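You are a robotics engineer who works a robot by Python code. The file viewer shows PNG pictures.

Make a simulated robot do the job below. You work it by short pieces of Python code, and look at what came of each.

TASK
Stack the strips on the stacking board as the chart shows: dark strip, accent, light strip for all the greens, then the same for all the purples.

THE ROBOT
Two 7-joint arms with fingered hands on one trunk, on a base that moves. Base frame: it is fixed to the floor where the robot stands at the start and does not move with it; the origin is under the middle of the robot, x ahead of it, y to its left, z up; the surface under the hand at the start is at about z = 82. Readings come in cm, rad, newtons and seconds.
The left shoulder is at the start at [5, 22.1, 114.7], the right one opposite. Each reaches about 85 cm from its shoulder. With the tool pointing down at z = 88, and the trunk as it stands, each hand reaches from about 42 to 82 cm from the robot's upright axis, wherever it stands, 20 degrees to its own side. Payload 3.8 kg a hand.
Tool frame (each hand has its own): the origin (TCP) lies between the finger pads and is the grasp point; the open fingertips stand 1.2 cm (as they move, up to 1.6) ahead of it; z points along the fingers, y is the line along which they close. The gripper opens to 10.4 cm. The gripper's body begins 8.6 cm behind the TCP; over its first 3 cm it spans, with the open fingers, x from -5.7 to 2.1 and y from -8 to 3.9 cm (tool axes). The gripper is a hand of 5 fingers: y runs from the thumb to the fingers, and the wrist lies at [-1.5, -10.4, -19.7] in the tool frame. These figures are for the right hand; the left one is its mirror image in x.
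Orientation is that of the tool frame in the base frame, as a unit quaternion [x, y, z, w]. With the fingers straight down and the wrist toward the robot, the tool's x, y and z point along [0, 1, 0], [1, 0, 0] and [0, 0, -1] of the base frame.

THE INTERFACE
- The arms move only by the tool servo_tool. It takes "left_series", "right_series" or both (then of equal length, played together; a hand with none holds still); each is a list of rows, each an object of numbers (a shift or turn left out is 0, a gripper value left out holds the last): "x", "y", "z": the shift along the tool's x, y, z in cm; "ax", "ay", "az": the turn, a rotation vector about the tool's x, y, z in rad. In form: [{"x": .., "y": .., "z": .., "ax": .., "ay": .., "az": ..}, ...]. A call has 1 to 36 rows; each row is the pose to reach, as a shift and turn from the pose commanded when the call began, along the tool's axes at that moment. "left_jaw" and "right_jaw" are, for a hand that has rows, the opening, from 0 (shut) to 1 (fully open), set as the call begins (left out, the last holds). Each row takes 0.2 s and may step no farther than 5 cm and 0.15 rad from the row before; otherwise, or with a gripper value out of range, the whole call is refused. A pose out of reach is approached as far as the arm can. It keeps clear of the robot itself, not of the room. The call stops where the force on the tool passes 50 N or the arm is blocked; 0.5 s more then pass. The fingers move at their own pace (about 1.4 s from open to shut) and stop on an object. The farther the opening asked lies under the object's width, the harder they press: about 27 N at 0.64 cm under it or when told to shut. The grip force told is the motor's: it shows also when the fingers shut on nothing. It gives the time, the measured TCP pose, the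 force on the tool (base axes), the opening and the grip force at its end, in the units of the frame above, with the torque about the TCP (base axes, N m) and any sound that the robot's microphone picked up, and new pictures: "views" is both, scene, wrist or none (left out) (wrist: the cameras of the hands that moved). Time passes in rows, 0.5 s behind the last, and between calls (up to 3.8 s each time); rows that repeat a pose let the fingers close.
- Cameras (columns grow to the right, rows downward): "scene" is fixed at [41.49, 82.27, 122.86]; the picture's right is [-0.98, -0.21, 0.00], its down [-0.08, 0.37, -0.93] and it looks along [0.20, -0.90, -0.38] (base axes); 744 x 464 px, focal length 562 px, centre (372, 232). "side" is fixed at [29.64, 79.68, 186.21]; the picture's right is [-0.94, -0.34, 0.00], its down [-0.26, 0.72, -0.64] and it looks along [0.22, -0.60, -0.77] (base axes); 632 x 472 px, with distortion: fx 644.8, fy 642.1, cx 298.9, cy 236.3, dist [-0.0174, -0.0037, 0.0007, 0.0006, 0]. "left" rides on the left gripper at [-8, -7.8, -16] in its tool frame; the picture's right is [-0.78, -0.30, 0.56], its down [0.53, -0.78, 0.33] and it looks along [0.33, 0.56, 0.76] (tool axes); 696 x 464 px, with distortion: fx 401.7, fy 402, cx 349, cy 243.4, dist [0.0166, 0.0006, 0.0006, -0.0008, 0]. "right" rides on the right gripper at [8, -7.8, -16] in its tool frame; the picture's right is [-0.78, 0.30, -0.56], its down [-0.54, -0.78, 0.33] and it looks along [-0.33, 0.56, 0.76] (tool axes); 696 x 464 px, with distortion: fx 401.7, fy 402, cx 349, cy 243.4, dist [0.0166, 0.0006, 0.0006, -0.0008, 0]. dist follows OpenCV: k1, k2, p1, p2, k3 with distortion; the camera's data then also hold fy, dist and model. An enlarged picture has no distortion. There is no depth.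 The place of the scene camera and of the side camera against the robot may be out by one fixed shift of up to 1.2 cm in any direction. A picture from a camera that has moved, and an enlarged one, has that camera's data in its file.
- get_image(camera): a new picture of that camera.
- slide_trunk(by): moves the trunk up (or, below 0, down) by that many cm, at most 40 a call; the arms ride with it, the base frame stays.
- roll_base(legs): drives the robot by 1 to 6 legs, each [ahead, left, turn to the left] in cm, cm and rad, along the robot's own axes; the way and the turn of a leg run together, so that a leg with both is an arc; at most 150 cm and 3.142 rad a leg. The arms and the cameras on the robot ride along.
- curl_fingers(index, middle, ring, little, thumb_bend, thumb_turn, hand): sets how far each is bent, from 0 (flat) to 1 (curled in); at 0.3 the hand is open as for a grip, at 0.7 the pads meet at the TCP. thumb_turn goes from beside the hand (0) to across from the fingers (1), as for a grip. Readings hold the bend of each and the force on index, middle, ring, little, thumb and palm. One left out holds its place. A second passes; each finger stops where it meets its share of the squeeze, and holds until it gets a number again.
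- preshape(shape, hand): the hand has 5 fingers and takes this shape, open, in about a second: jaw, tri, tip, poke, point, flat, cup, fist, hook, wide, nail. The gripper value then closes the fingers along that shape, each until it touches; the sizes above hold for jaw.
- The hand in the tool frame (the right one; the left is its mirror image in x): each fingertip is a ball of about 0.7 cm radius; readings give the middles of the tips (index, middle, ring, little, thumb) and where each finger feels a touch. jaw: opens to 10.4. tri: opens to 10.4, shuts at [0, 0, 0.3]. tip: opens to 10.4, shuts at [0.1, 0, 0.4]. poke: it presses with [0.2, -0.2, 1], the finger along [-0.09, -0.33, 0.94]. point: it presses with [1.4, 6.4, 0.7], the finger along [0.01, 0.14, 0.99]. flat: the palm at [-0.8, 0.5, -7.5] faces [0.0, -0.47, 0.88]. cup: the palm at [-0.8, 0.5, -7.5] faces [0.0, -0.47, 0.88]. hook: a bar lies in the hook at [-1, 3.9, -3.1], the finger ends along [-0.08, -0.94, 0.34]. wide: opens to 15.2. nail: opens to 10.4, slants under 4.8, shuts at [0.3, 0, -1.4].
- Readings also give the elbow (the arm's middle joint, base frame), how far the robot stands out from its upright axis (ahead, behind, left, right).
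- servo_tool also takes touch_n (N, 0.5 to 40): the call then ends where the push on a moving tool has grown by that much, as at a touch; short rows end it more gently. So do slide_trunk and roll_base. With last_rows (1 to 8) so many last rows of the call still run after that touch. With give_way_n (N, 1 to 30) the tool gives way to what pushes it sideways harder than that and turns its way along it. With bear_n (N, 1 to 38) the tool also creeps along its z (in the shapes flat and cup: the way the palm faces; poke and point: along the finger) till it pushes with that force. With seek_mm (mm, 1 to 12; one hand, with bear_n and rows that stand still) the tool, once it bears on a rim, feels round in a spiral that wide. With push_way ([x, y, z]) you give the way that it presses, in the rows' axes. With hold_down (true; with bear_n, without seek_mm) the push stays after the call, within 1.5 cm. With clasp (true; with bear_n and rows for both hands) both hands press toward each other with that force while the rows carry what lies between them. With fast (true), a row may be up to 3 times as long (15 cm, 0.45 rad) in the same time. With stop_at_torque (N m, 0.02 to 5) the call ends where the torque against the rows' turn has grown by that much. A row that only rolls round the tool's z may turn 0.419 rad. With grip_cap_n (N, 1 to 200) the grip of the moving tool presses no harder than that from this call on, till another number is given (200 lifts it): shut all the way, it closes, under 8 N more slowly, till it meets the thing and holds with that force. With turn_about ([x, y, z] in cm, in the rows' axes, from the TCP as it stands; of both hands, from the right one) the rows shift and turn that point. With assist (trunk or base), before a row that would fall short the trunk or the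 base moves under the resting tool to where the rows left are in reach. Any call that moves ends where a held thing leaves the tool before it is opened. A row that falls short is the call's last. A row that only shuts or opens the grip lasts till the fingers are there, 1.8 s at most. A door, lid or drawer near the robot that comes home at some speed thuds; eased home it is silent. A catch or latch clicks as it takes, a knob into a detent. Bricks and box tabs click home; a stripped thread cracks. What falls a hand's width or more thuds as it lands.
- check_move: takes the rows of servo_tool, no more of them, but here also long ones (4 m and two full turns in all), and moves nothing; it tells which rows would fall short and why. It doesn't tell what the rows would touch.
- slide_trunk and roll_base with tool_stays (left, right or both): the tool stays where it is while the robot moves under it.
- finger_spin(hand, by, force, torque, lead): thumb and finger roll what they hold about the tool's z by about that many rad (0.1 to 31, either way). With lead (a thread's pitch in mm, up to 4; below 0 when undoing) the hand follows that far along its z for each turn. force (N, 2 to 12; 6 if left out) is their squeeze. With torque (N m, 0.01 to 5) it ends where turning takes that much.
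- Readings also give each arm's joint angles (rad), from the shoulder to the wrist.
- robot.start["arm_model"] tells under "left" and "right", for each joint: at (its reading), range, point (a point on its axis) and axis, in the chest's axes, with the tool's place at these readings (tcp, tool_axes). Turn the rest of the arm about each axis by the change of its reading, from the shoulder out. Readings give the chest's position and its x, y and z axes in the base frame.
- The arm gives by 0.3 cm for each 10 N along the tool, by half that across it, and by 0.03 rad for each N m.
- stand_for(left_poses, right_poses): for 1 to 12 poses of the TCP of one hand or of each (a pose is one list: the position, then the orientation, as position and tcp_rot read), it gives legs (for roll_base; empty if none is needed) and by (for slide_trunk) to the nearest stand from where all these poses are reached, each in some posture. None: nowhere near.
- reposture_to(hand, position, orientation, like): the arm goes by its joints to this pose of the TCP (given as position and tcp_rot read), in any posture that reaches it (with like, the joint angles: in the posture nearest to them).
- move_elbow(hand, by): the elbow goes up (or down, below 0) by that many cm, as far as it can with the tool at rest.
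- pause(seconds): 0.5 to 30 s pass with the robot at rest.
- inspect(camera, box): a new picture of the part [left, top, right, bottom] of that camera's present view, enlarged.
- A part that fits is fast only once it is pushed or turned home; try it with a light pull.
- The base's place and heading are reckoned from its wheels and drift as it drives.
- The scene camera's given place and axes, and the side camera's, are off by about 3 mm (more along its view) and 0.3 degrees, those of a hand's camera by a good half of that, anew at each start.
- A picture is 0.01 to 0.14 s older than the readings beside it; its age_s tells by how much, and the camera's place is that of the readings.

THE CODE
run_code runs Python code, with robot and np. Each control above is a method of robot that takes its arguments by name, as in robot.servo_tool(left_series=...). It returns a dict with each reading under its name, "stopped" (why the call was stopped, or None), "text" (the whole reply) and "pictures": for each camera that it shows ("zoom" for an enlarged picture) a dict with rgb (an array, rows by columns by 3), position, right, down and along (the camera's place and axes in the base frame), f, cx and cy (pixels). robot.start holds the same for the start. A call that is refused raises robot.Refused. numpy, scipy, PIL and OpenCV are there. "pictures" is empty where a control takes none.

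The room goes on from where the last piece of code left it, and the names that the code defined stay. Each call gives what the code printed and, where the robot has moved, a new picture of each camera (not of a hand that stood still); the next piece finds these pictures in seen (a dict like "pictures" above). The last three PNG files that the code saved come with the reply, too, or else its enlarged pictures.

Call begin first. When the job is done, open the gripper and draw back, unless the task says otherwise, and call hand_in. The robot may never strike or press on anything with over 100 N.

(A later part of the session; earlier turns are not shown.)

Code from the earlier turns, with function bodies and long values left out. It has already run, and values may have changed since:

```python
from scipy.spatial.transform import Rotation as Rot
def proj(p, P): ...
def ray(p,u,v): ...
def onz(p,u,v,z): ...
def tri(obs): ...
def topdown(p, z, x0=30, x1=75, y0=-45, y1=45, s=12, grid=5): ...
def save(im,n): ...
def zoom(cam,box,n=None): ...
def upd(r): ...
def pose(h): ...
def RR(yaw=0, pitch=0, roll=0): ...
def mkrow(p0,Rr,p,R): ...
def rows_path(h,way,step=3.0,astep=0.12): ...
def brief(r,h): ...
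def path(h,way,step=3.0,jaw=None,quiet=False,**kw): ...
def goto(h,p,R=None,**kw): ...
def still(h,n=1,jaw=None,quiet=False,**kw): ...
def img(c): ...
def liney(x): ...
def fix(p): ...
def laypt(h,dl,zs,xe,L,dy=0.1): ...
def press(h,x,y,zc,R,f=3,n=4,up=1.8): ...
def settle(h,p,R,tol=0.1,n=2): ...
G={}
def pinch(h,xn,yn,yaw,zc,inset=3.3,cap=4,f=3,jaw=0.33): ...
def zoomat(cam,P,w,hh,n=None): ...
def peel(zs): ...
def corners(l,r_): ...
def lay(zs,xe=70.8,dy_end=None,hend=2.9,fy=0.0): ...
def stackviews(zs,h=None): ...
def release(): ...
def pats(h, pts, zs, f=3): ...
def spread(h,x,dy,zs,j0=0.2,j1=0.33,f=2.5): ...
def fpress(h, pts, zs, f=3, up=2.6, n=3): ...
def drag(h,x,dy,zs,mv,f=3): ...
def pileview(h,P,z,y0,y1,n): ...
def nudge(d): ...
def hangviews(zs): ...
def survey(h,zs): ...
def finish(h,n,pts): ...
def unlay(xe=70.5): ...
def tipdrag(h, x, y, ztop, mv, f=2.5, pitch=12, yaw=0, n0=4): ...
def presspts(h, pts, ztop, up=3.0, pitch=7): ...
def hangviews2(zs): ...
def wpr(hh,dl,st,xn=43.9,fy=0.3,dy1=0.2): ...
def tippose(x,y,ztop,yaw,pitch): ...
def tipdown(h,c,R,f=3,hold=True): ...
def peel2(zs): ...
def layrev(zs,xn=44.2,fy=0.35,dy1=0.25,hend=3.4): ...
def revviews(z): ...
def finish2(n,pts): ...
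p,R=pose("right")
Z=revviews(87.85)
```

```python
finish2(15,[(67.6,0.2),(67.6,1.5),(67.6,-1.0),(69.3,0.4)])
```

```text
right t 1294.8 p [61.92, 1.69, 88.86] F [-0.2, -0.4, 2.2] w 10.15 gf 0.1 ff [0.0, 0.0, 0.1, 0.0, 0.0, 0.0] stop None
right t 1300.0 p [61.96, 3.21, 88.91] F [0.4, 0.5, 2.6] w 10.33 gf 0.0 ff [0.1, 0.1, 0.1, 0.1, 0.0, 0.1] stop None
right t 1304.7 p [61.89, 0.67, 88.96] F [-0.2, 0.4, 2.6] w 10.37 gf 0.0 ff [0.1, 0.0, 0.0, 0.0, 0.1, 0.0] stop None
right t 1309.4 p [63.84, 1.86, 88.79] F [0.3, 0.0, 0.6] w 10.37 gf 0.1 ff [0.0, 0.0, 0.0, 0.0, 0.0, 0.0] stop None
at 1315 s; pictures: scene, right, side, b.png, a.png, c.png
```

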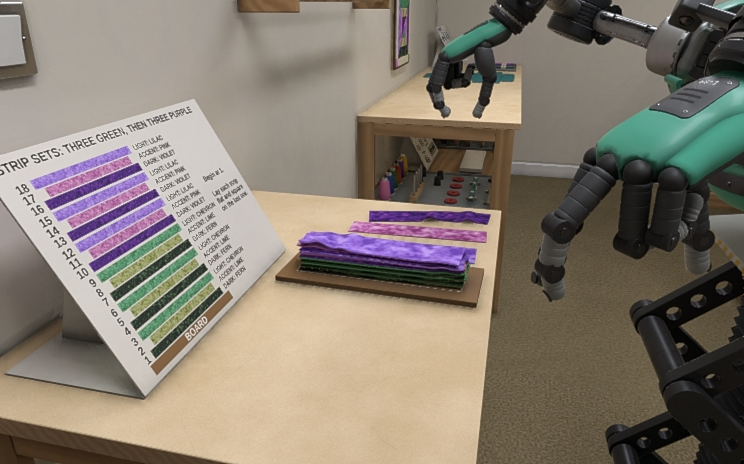

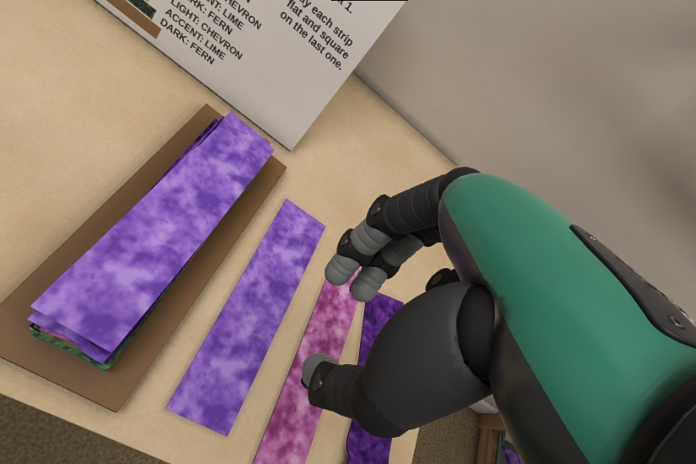

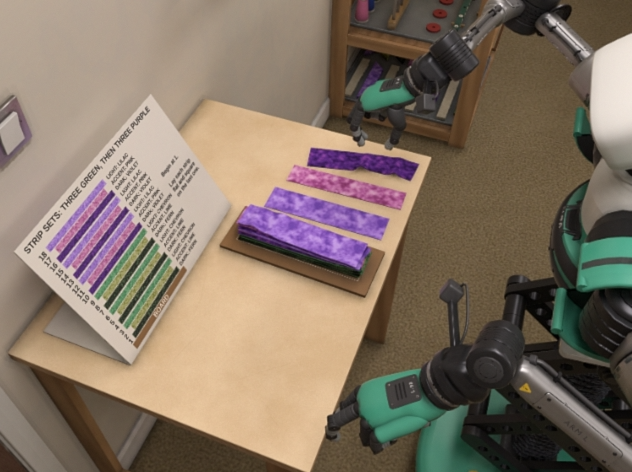

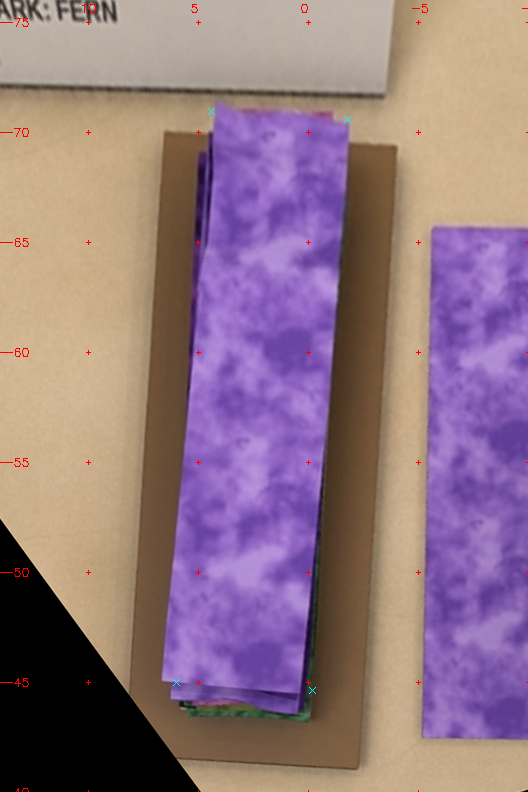

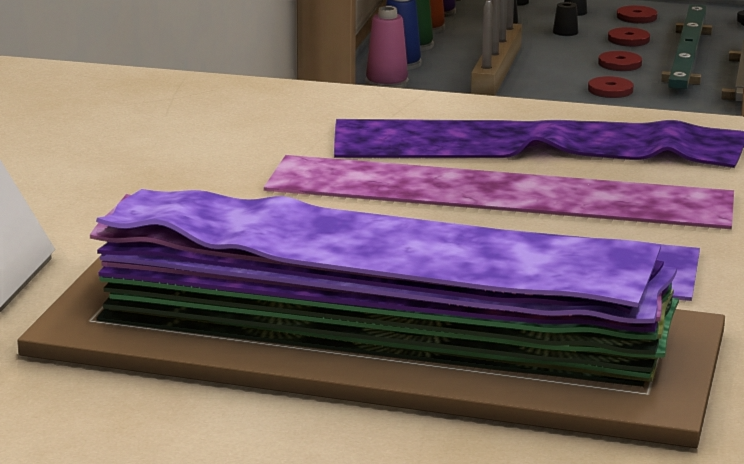

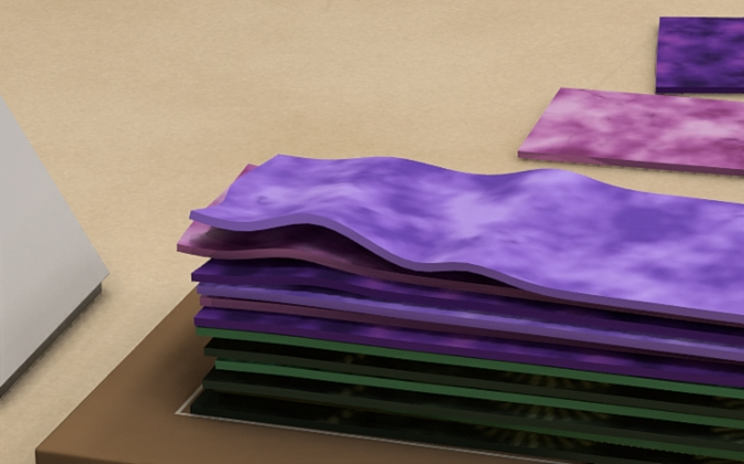

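```python
presspts("right",[(x,liney(x)+dy) for x,dy in [(67.9,1.9),(68.6,1.7),(63.6,-1.3)]],83.05+0.232*15,up=3.6,pitch=11)
p,_=pose("right"); goto("right",p+[-3,0,4],None,quiet=True)
zoomat("scene",(67,1.5,87),110,70,"a.png")
zc=pileview("right",(46,-22,103),82.27,-36,-2,"c.png")
zoomat("scene",(53,-26,82.3),150,90,"b.png")
```

```text
right t 1322.4 p [62.5, 3.7, 89.01] F [-1.0, 1.1, 0.0] w 9.85 gf 0.1 ff [0.1, 0.0, 0.1, 0.0, 0.0, 0.1] stop None
right t 1326.7 p [62.92, 3.14, 89.03] F [0.9, 0.9, 1.7] w 9.85 gf 0.0 ff [0.1, 0.1, 0.0, 0.1, 0.1, 0.0] stop None
right t 1331.8 p [57.85, 0.59, 88.88] F [0.0, -0.9, 1.7] w 9.7 gf 0.1 ff [0.0, 0.0, 0.0, 0.0, 0.0, 0.0] stop None
at 1338 s; pictures: scene, right, side, a.png, c.png, b.png
```

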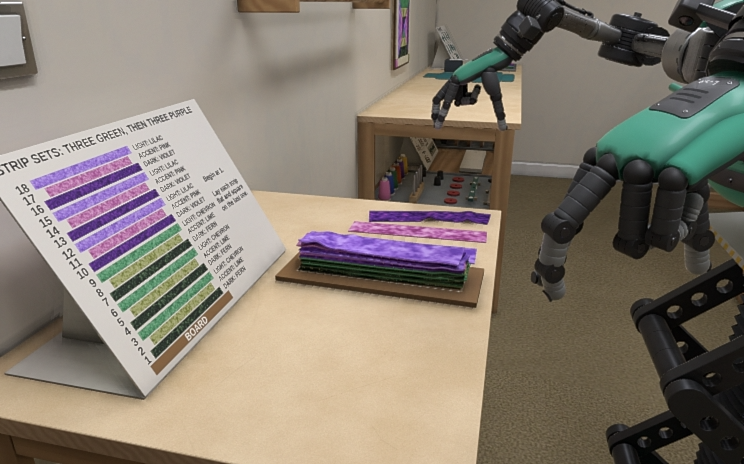

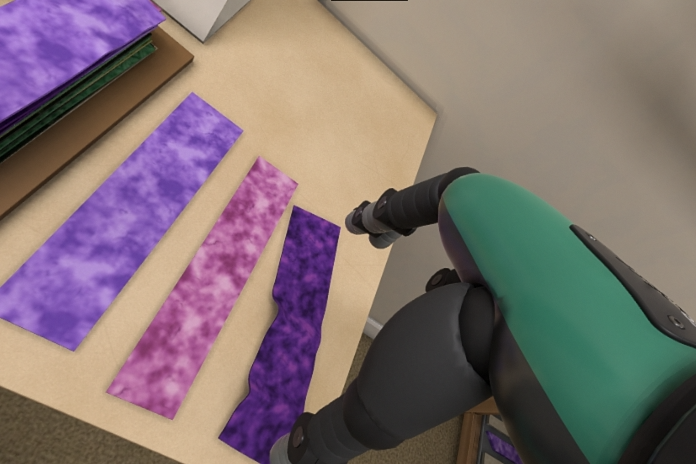

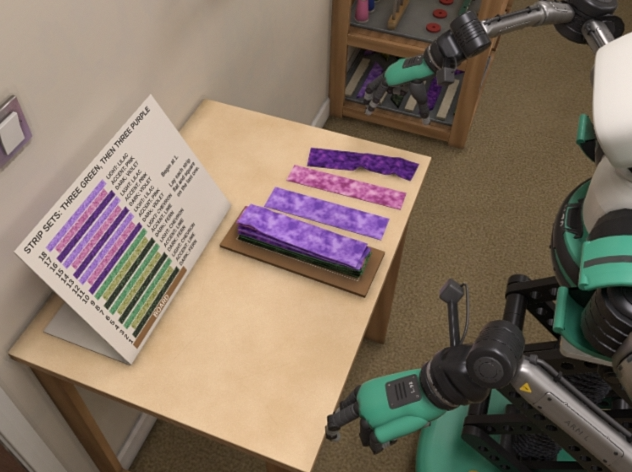

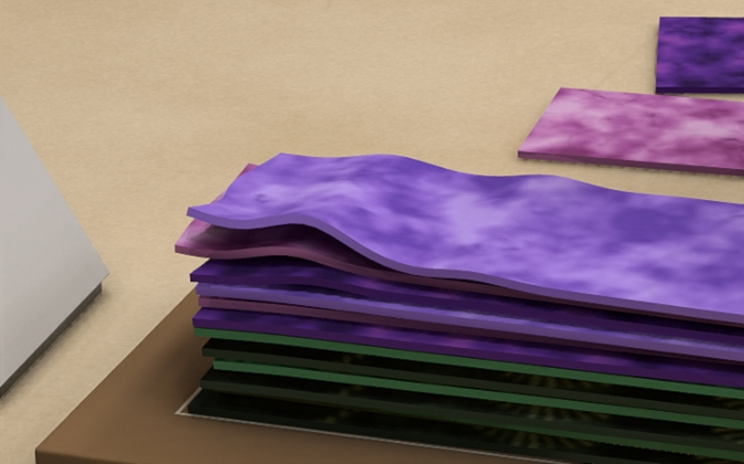

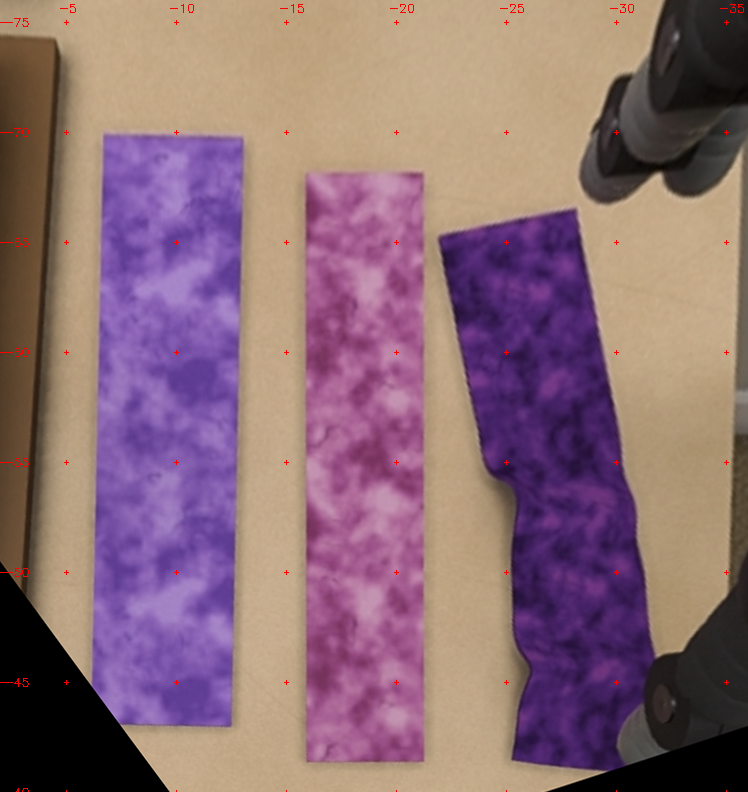

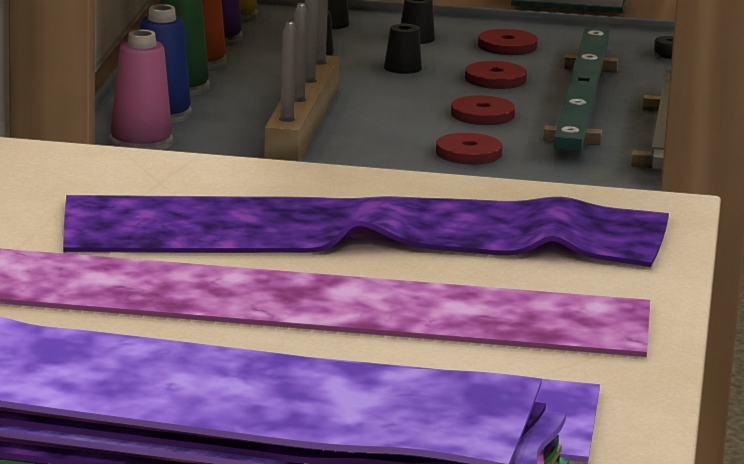

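```python
presspts("right",[(53.6,-28.9),(53.6,-27.3),(53.6,-25.7),(45.8,-29.9),(45.8,-28.2),(45.8,-26.6)],82.35,up=3.0,pitch=7)
p,_=pose("right"); goto("right",p+[2,0,8],None,quiet=True)
zc=pileview("right",(46,-27,103),82.27,-38,-4,"c.png")
zoomat("scene",(53,-26,82.3),150,90,"b.png")
```

```text
right t 1345.2 p [47.73, -28.64, 84.05] F [1.1, -0.1, 0.4] w 9.73 gf 0.0 ff [0.0, 0.0, 0.1, 0.1, 0.0, 0.0] stop None
right t 1349.6 p [47.88, -27.0, 84.01] F [1.0, -0.7, 2.1] w 9.79 gf 0.1 ff [0.0, 0.1, 0.0, 0.0, 0.0, 0.1] stop None
right t 1353.7 p [47.77, -25.16, 83.97] F [-0.6, -0.2, 2.4] w 9.79 gf 0.0 ff [0.0, 0.0, 0.0, 0.0, 0.0, 0.1] stop None
right t 1359.0 p [40.0, -29.7, 84.0] F [0.3, -0.9, 1.7] w 9.71 gf 0.0 ff [0.1, 0.0, 0.1, 0.0, 0.0, 0.1] stop None
right t 1363.2 p [40.07, -27.8, 84.14] F [-0.1, 0.3, 4.1] w 9.77 gf 0.0 ff [0.0, 0.0, 0.1, 0.0, 0.0, 0.1] stop None
right t 1367.8 p [39.91, -26.07, 84.01] F [-0.4, -0.3, 1.8] w 9.77 gf 0.0 ff [0.0, 0.0, 0.1, 0.0, 0.0, 0.1] stop None
at 1372 s; pictures: scene, right, side, c.png, b.png
```

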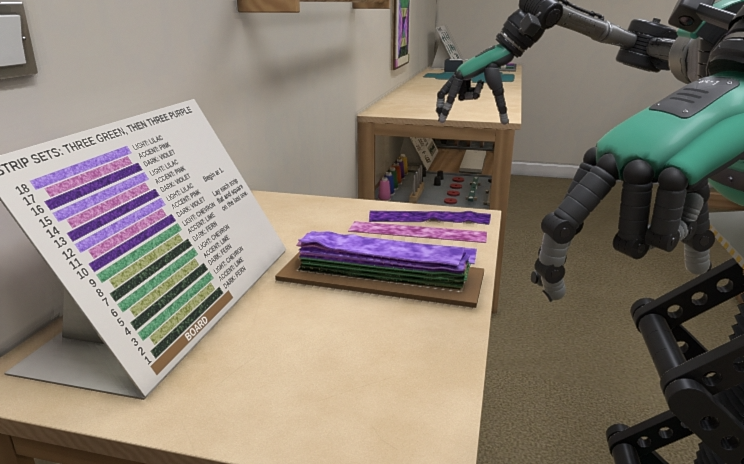

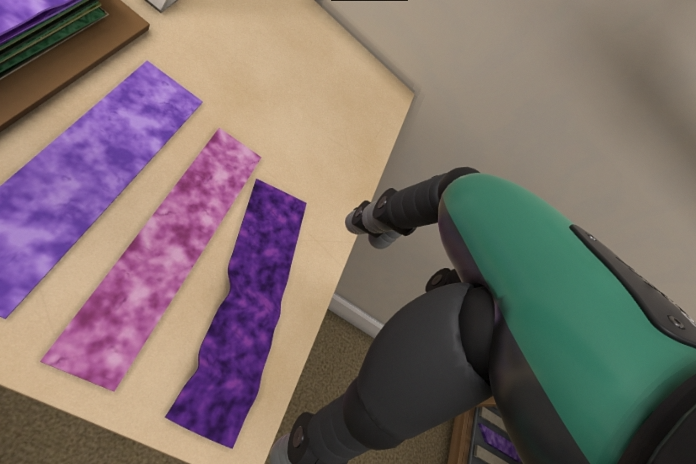

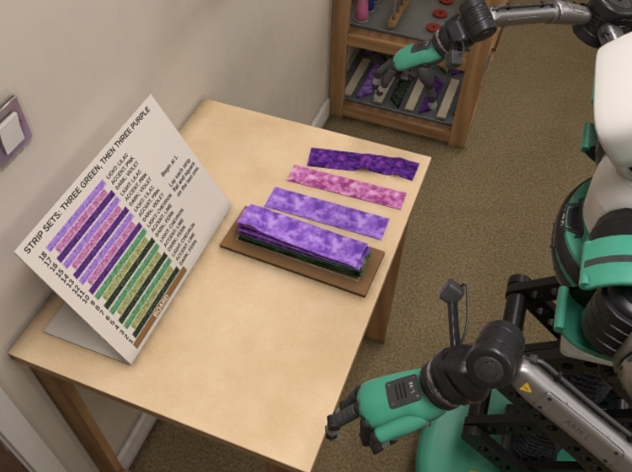

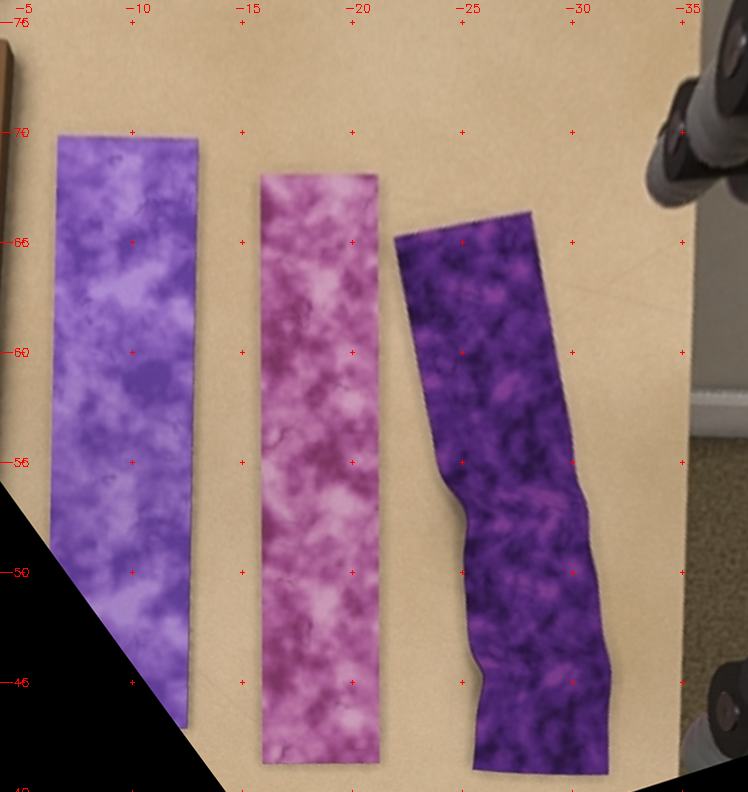

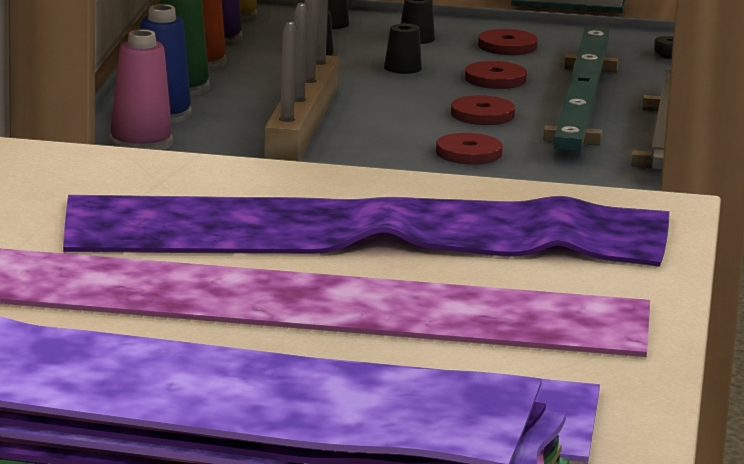

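```python
def stretch(x,y,yaw,j0,j1,f=3,sh=0.0):
    R=RR(yaw)
    goto("right",(x,y,88),R,jaw=j0,quiet=True); still("right",1,jaw=j0,quiet=True)
    path("right",[((x,y,85),R,1.5),((x,y,83.7),R,0.4)],quiet=True)
    r=still("right",6,bear_n=f); print(r["right_fingertips"])
    r=upd(robot.servo_tool(right_series=[{"y":sh*(i+1)/4} for i in range(4)]+[{"y":sh}]*2,right_jaw=j1,bear_n=f)); brief(r,"right"); print(r["right_fingertips"])
    p,_=pose("right"); goto("right",p+[0,0,4],R,step=1,quiet=True)
stretch(53.0,-26.9,7,0.6,0.72)
p,_=pose("right"); goto("right",p+[0,0,6],None,quiet=True)
zc=pileview("right",(46,-27,103),82.27,-38,-4,"c.png")
zoomat("scene",(53,-26,82.3),150,90,"b.png")
```

```text
right t 1379.8 p [52.98, -26.98, 83.37] F [0.8, 0.2, 3.3] w 6.18 gf 0.0 ff [0.1, 0.0, 0.0, 0.0, 0.0, 0.1] stop None
[[0.89, 3.83, 0.4], [-0.91, 3.76, 0.38], [-2.48, -0.63, -5.52], [-3.65, -0.83, -6.12], [0.05, -3.95, 0.28]]
right t 1381.7 p [53.01, -26.84, 83.34] F [1.4, -0.6, 2.3] w 3.96 gf 1.1 ff [0.0, 0.0, 0.1, 0.0, 0.0, 0.1] stop None
[[0.82, 2.58, 0.33], [-0.91, 2.52, 0.38], [-2.45, -0.62, -6.26], [-3.57, -0.69, -6.76], [0.02, -2.49, 0.37]]
at 1387 s; pictures: scene, right, side, c.png, b.png
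```

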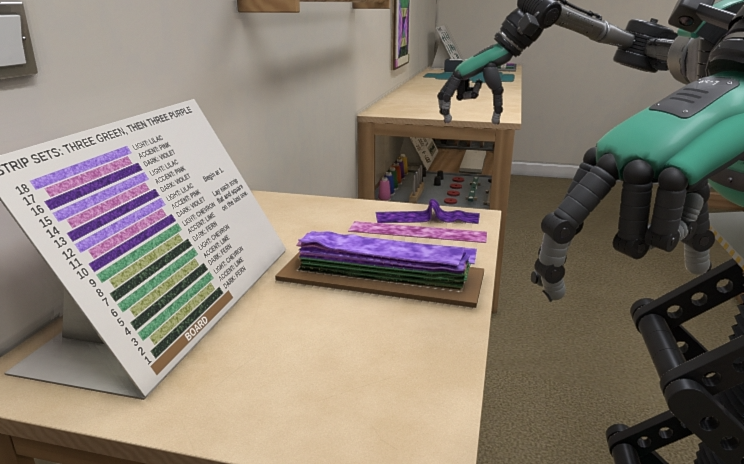

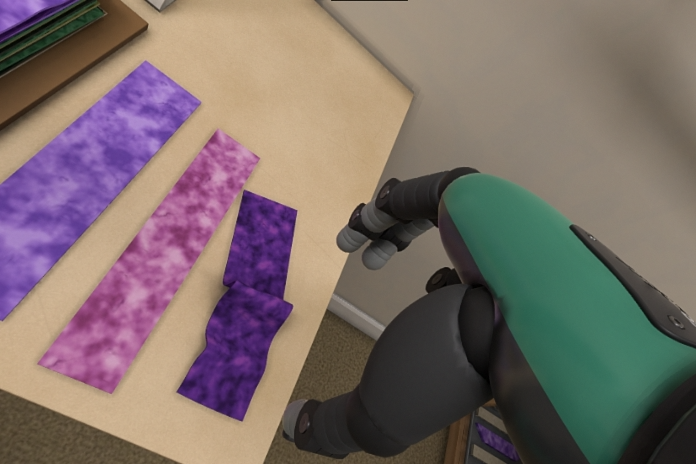

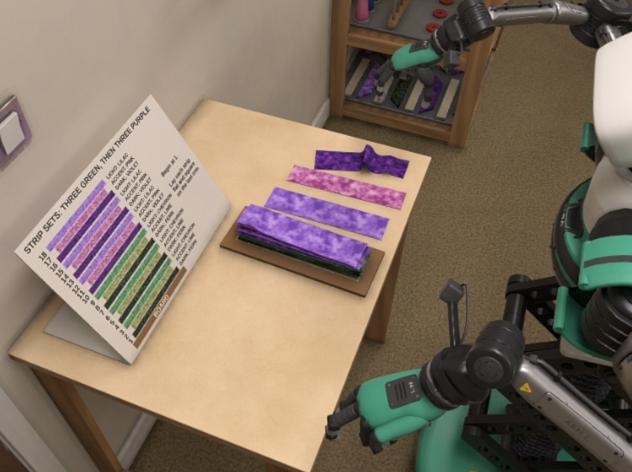

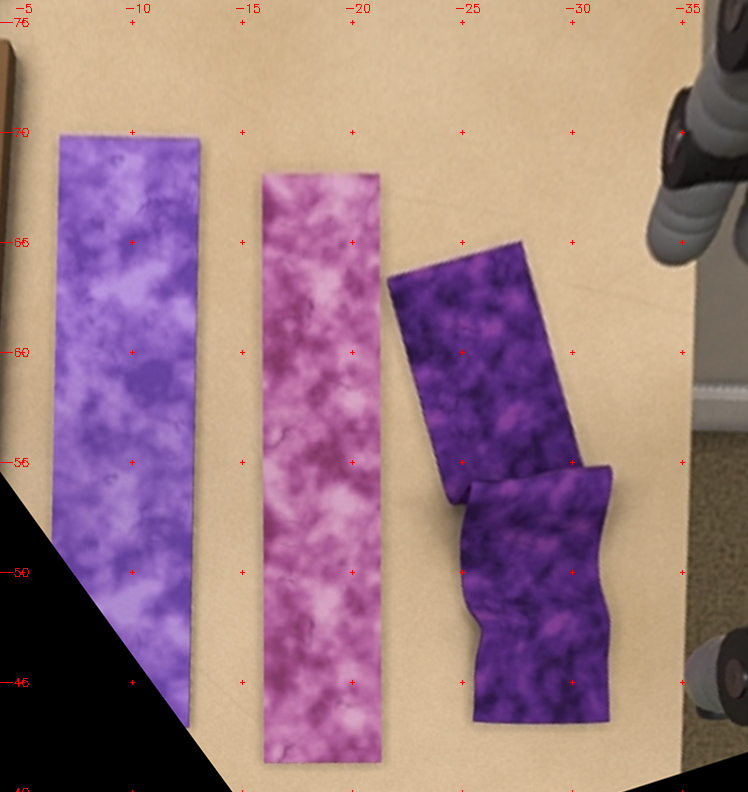

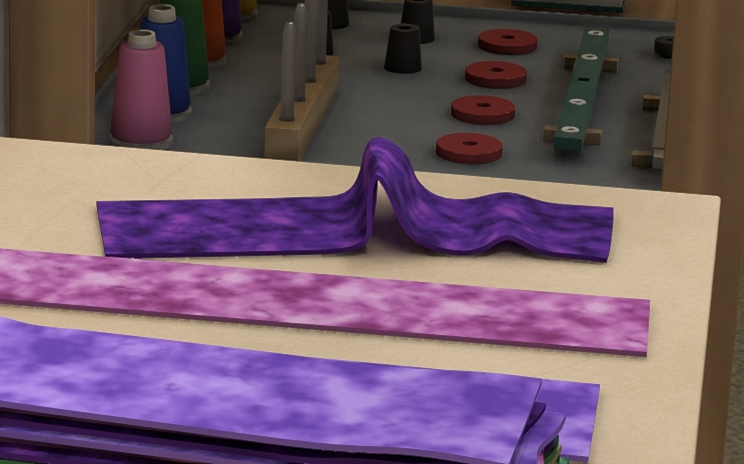

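```python
def tipdrag2(h,x,y,ztop,mv,yaw0,yaw1,f=3,pitch=18,n0=5):
    T=np.array([0,5.85,0.37])
    R=RR(yaw0,pitch); c=np.array([x,y,ztop+0.75])-R.apply(T)
    goto(h,c+[0,0,7],R,jaw=1.0,quiet=True); still(h,1,jaw=1.0,quiet=True)
    path(h,[(c+[0,0,2.0],R,1.5),(c+[0,0,0.3],R,0.4)],quiet=True)
    r=still(h,n0,bear_n=f)
    p,Rm=pose(h); tip=p+Rm.apply(T); n=max(2,int(np.linalg.norm(mv)/0.25))
    rows=[]
    for i in range(1,n+1):
        Ri=Rot.from_euler("z",(yaw1-yaw0)*i/n,degrees=True)*Rm
        rows.append(mkrow(p,Rm,tip+np.array([mv[0],mv[1],0])*i/n-Ri.apply(T),Ri))
    r=upd(robot.servo_tool(**{h+"_series":rows},bear_n=f)); brief(r,h)
    p,Rm=pose(h); print("tips",p+Rm.apply(np.array(r[h+"_fingertips"])[[0,1,4]]))
    goto(h,p+[0,0,4],Rm,step=1,quiet=True)
tipdrag2("right",61.0,-25.4,82.35,(5.0,-2.2),10,-2)
p,_=pose("right"); goto("right",p+[0,0,6],None,quiet=True)
zc=pileview("right",(46,-27,103),82.27,-38,-4,"c.png")
zoomat("scene",(54,-26,82.3),150,90,"b.png")
```

```text
right t 1393.9 p [55.55, -26.33, 85.18] F [0.4, 1.3, 4.5] w 10.11 gf 0.0 ff [0.0, 0.1, 0.0, 0.0, 0.1, 0.0] stop None
right t 1398.5 p [60.37, -27.4, 85.04] F [-0.3, 1.2, 4.7] w 10.13 gf 0.0 ff [0.1, 0.1, 0.0, 0.0, 0.0, 0.0] stop None
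tips [[ 65.88 -26.74  82.99]
 [ 65.81 -28.39  82.93]
 [ 54.68 -27.16  86.57]]
at 1403 s; pictures: scene, right, side, c.png, b.png
```

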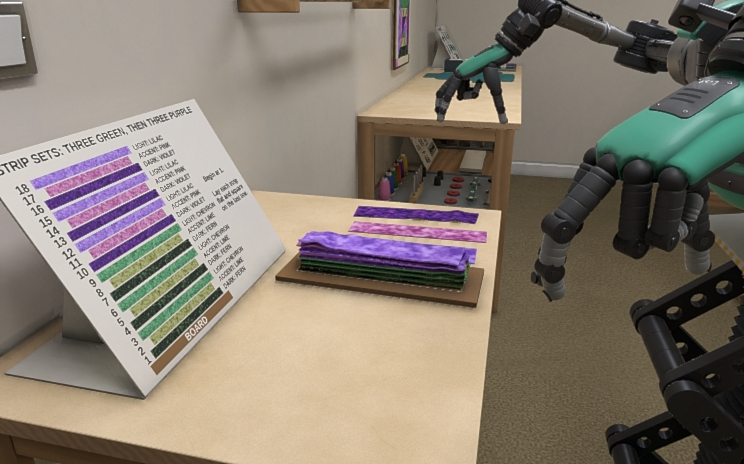

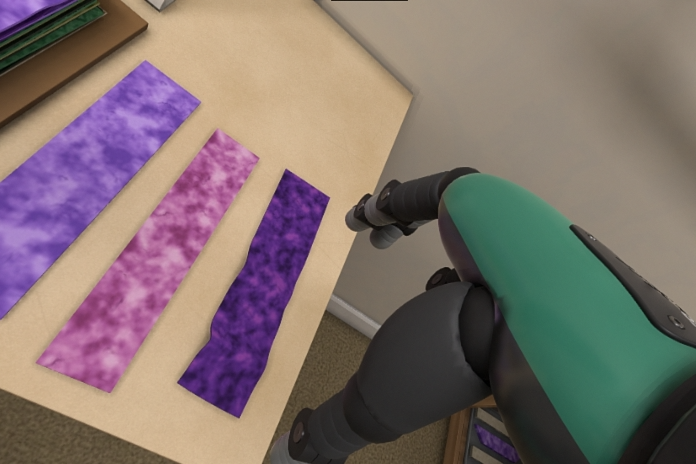

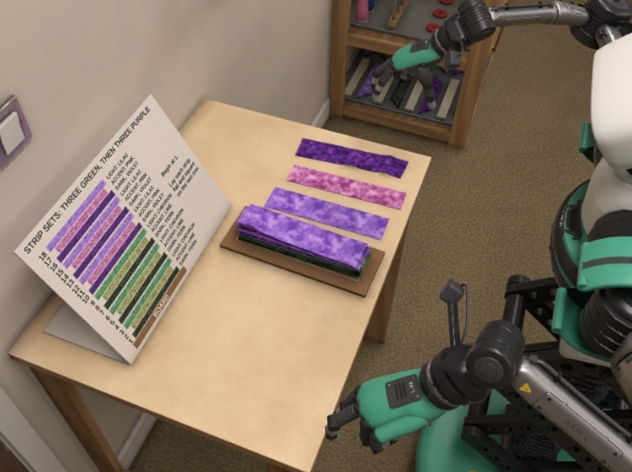

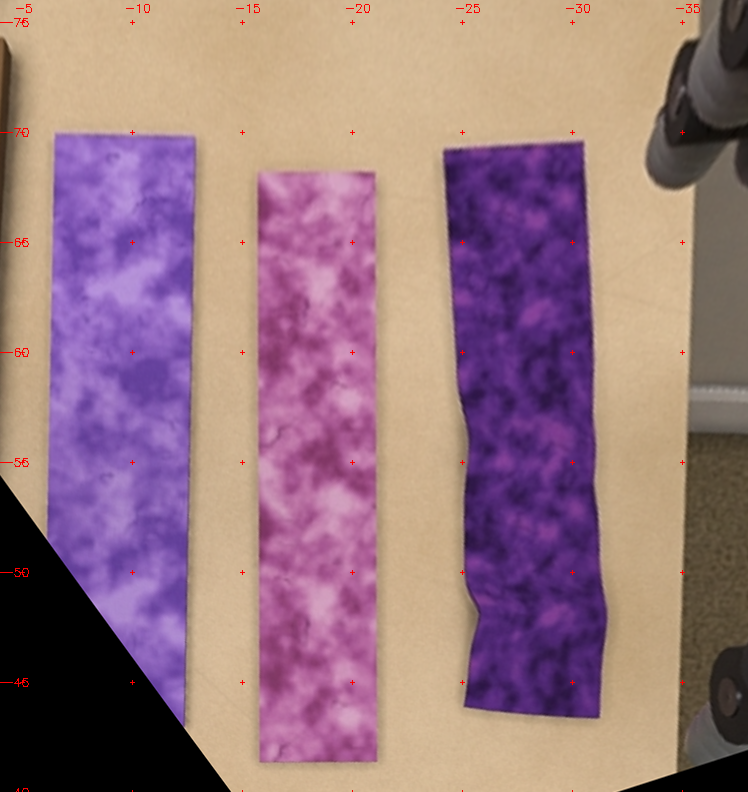

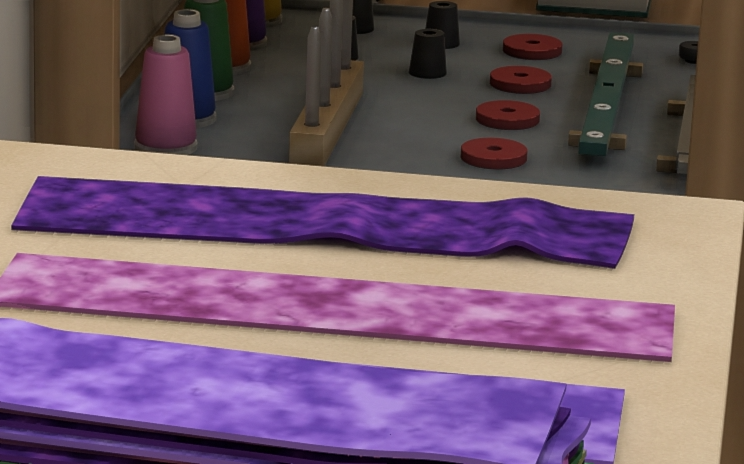

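```python
tipdrag2("right",45.3,-28.1,82.35,(-1.0,-0.15),-3,3,pitch=12)
presspts("right",[(55.7,-28.8),(55.7,-26.6),(47.6,-29.2),(47.6,-26.9)],82.35,up=2.5,pitch=7)
p,_=pose("right"); goto("right",p+[2,0,8],None,quiet=True)
zc=pileview("right",(46,-27,103),82.27,-38,-4,"c.png")
zoomat("scene",(54,-26,82.3),150,90,"b.png")
```

```text
right t 1410.9 p [39.78, -27.72, 84.47] F [0.2, -0.9, 3.3] w 10.1 gf 0.0 ff [0.0, 0.0, 0.1, 0.0, 0.1, 0.1] stop None
right t 1412.2 p [38.83, -28.5, 84.49] F [0.7, 0.6, 1.5] w 10.13 gf 0.2 ff [0.1, 0.0, 0.0, 0.0, 0.0, 0.0] stop None
tips [[ 44.44 -27.34  82.98]
 [ 44.75 -28.93  83.02]
 [ 33.02 -28.77  85.46]]
right t 1417.9 p [49.76, -28.55, 83.97] F [0.1, 0.2, 3.4] w 10.09 gf 0.0 ff [0.0, 0.1, 0.1, 0.0, 0.0, 0.1] stop None
right t 1421.9 p [50.1, -26.31, 83.84] F [-0.1, -0.3, 3.7] w 10.07 gf 0.1 ff [0.0, 0.1, 0.0, 0.0, 0.0, 0.1] stop None
right t 1426.5 p [41.86, -28.91, 84.02] F [0.7, -0.1, 2.3] w 10.09 gf 0.0 ff [0.0, 0.1, 0.0, 0.1, 0.1, 0.1] stop None
right t 1430.7 p [41.7, -26.48, 83.98] F [-0.2, 0.0, 2.8] w 10.1 gf 0.1 ff [0.1, 0.0, 0.0, 0.0, 0.0, 0.0] stop None
at 1435 s; pictures: scene, side, c.png, b.png
```

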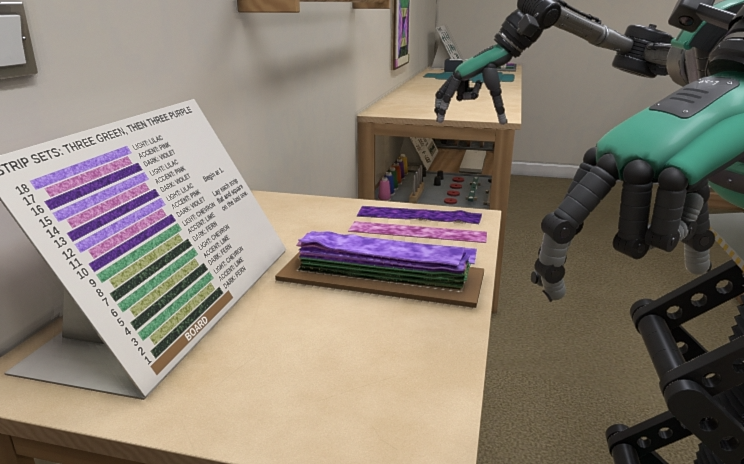

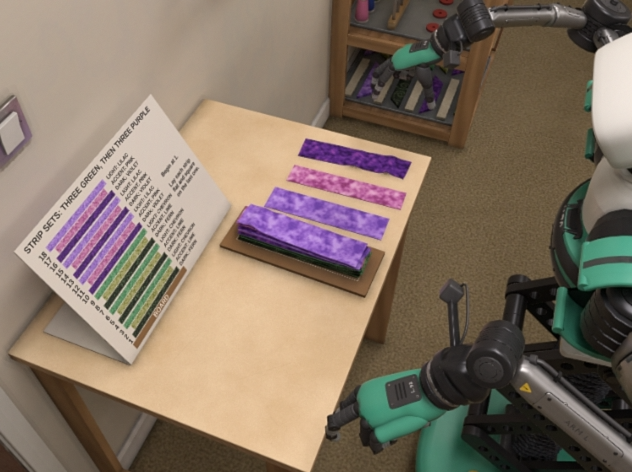

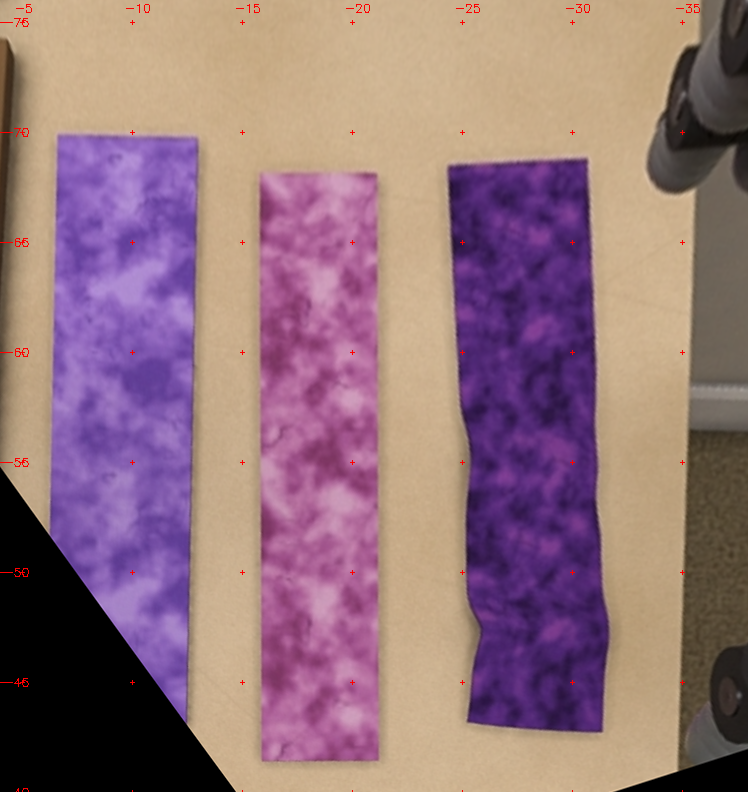

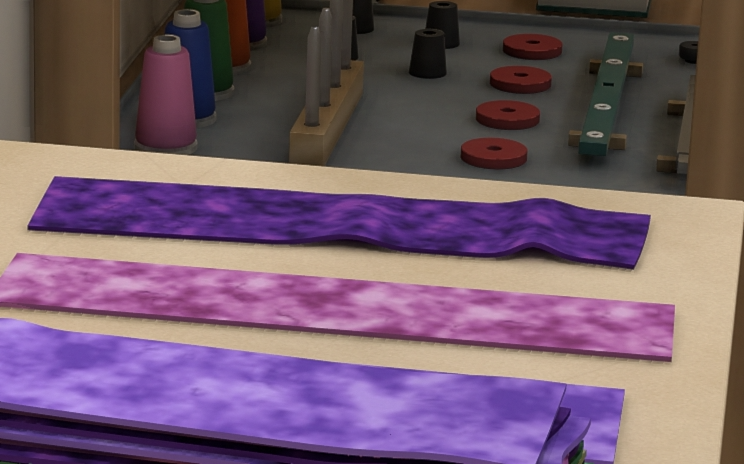

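```python
pinch("right",42.95,-28.55,0.0,83.4,inset=3.9,cap=3,f=2.5)
zoomat("scene",(50,-28,84),130,85,"a.png"); zoom("right",[200,200,500,400],"b.png")
```

```text
right t 1442.1 p [46.86, -28.52, 83.35] F [1.1, -0.2, 4.5] w 3.33 gf 0.1 ff [0.1, 0.0, 0.0, 0.0, 0.0, 0.0] stop None
right t 1444.6 p [46.93, -28.55, 83.62] F [0.4, -0.4, 2.4] w 0.02 gf 2.4 ff [0.0, 0.0, 0.0, 0.0, 0.0, 0.0] stop None
inset 3.98 dy 0.00 [[0.83, 0.3, 0.35], [-0.9, 0.45, 0.38], [-2.44, -0.75, -5.98], [-3.57, -0.66, -6.62], [-0.03, -1.08, 0.42]]
right t 1446.6 p [47.43, -28.57, 87.35] F [-0.2, 0.2, -0.7] w 0.02 gf 2.8 ff [0.1, 0.1, 0.0, 0.0, 0.0, 0.1] stop None
at 1447 s; pictures: scene, right, side, a.png, b.png
```

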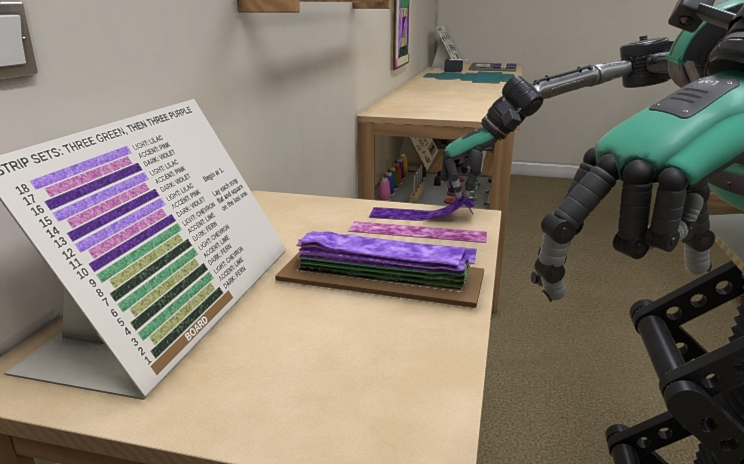

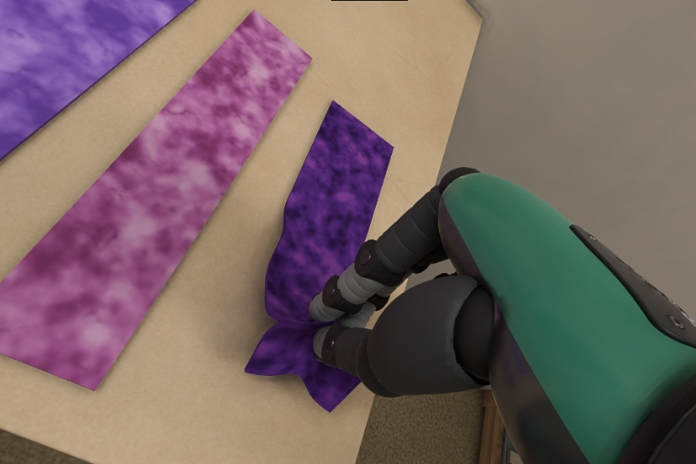

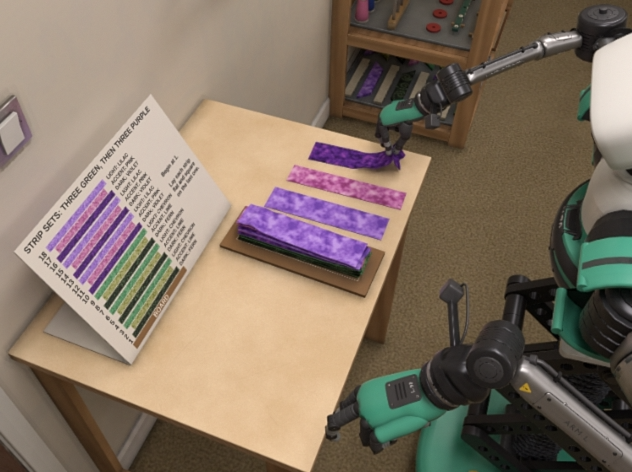

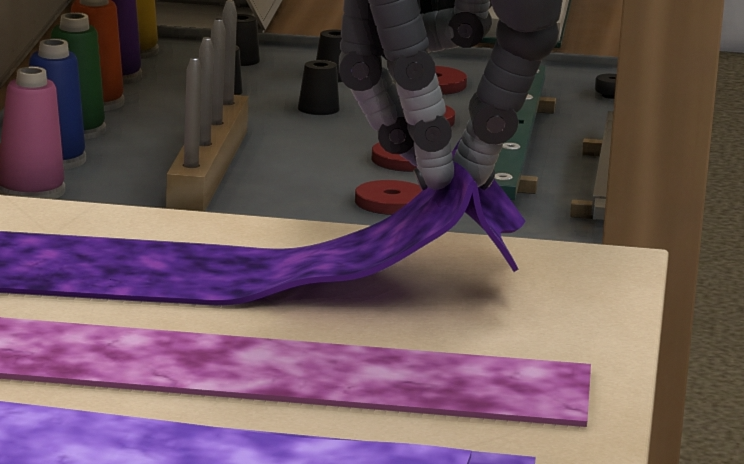

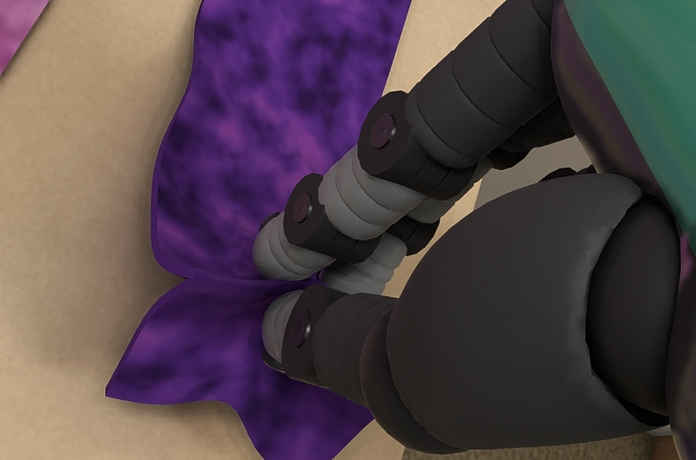

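```python
ZS=88.1; peel(ZS); upd(robot.pause(seconds=3)); Z=hangviews(ZS)
```

```text
right t 1461.0 p [70.42, 1.05, 114.21] F [-0.4, 0.2, -0.5] w 0.02 gf 3.0 ff [0.0, 0.0, 0.0, 0.1, 0.1, 0.0] stop None
at 1465 s; pictures: scene, right, side, a.png, b.png, c.png
```

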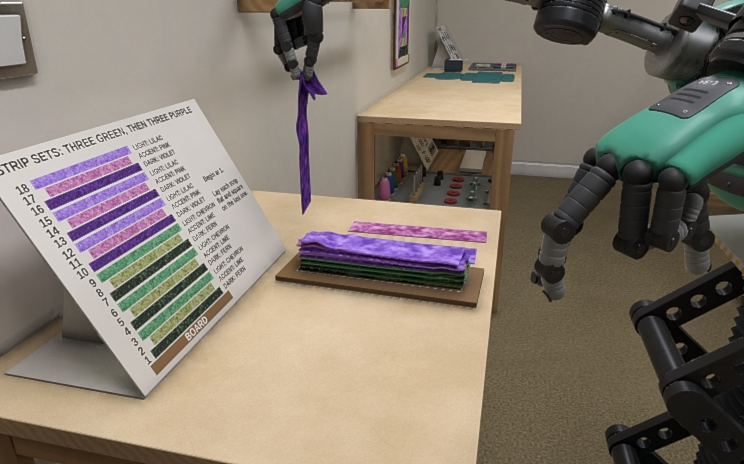

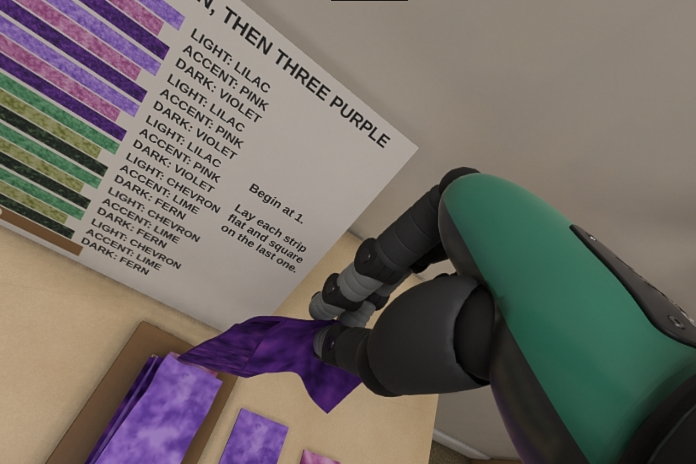

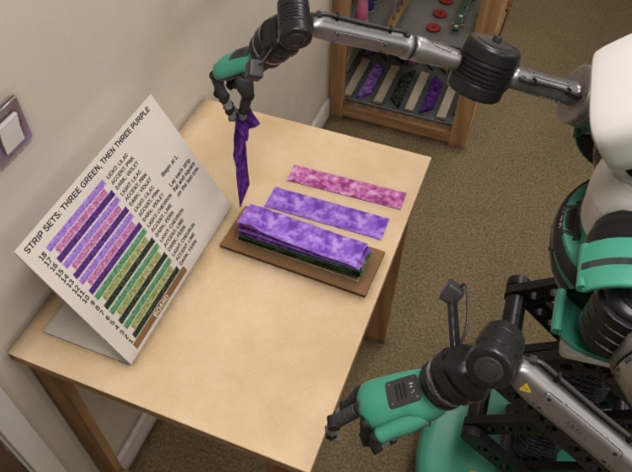

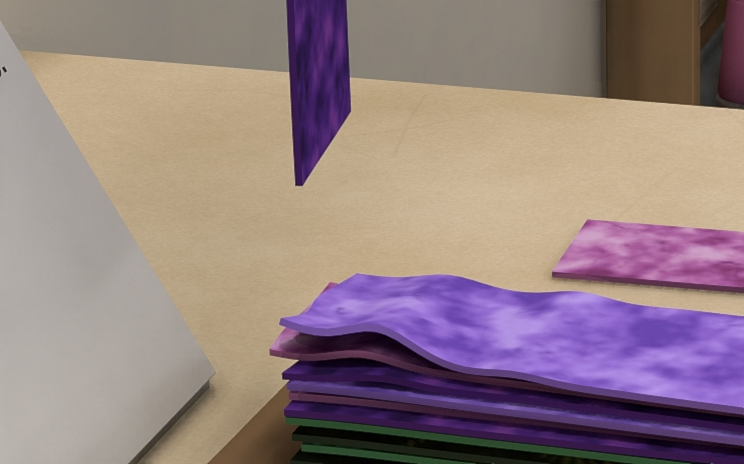

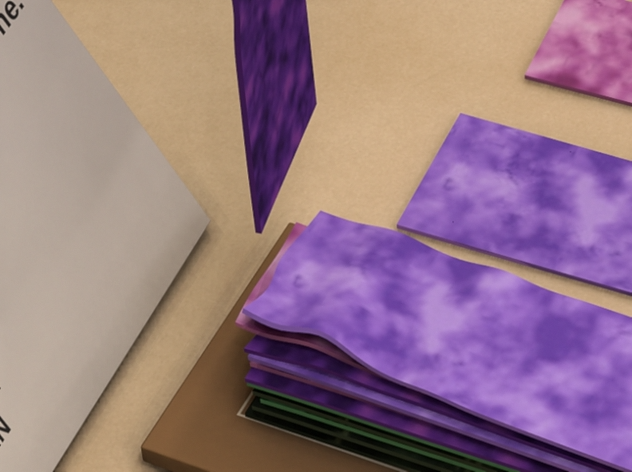

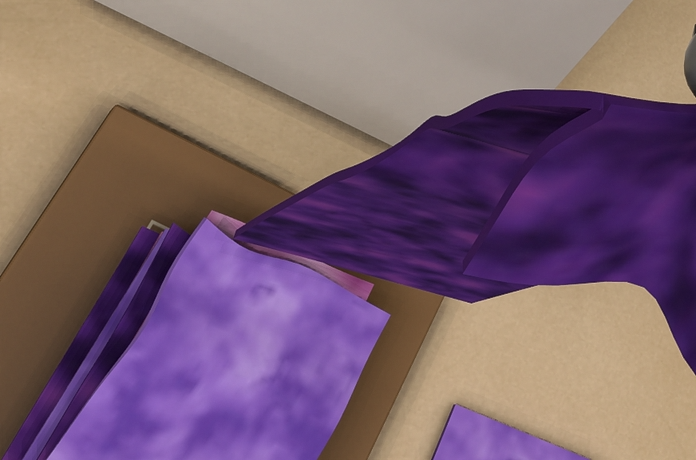

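```python
print("top strip far corners")
print(tri([(Z["a"],281,319),(Z["b"],244,312),(Z["c"],205,217)]))
print(tri([(Z["a"],358,274),(Z["b"],322,211),(Z["c"],390,315)]))
corners([(299,185),(259,233),(235,236)],[(350,111),(315,103),(472,301)])
```

```text
top strip far corners
(array([70.96,  3.82, 88.29]), [array([ 2.8, -0.6]), array([-3.9,  0.8]), array([0.4, 2.5])])
(array([70.61, -2.31, 87.34]), [array([ 3.1, -1.2]), array([-3.7,  2.1]), array([1.6, 1.5])])
[70.17  3.56 92.45] [array([ 6.9, -0.4]), array([-3.6,  1.1]), array([ 1.8, -2.8])]
[70.79 -2.78 92.52] [array([ 3.9, -0.2]), array([-4.4,  0.7]), array([0.8, 1.8])]
mid-tcp [  0.06  -0.67 -21.73] yaw 5.5 width 6.37
at 1465 s; pictures: none, as the robot has not moved
```

```python
ZS=87.95; lay(ZS+0.05,xe=70.6,fy=0.3,hend=4.1,dy_end=G["dy"]+0.2); stackviews(ZS+0.1)
Zs=fix(zoomat("side",(57,2,87),190,140,"c.png"))
```

```text
right t 1477.4 p [52.59, 2.47, 92.95] F [0.4, 0.4, -1.2] w 0.02 gf 3.1 ff [0.1, 0.0, 0.1, 0.0, 0.0, 0.0] stop None
at 1478 s; pictures: scene, right, side, a.png, b.png, c.png
```

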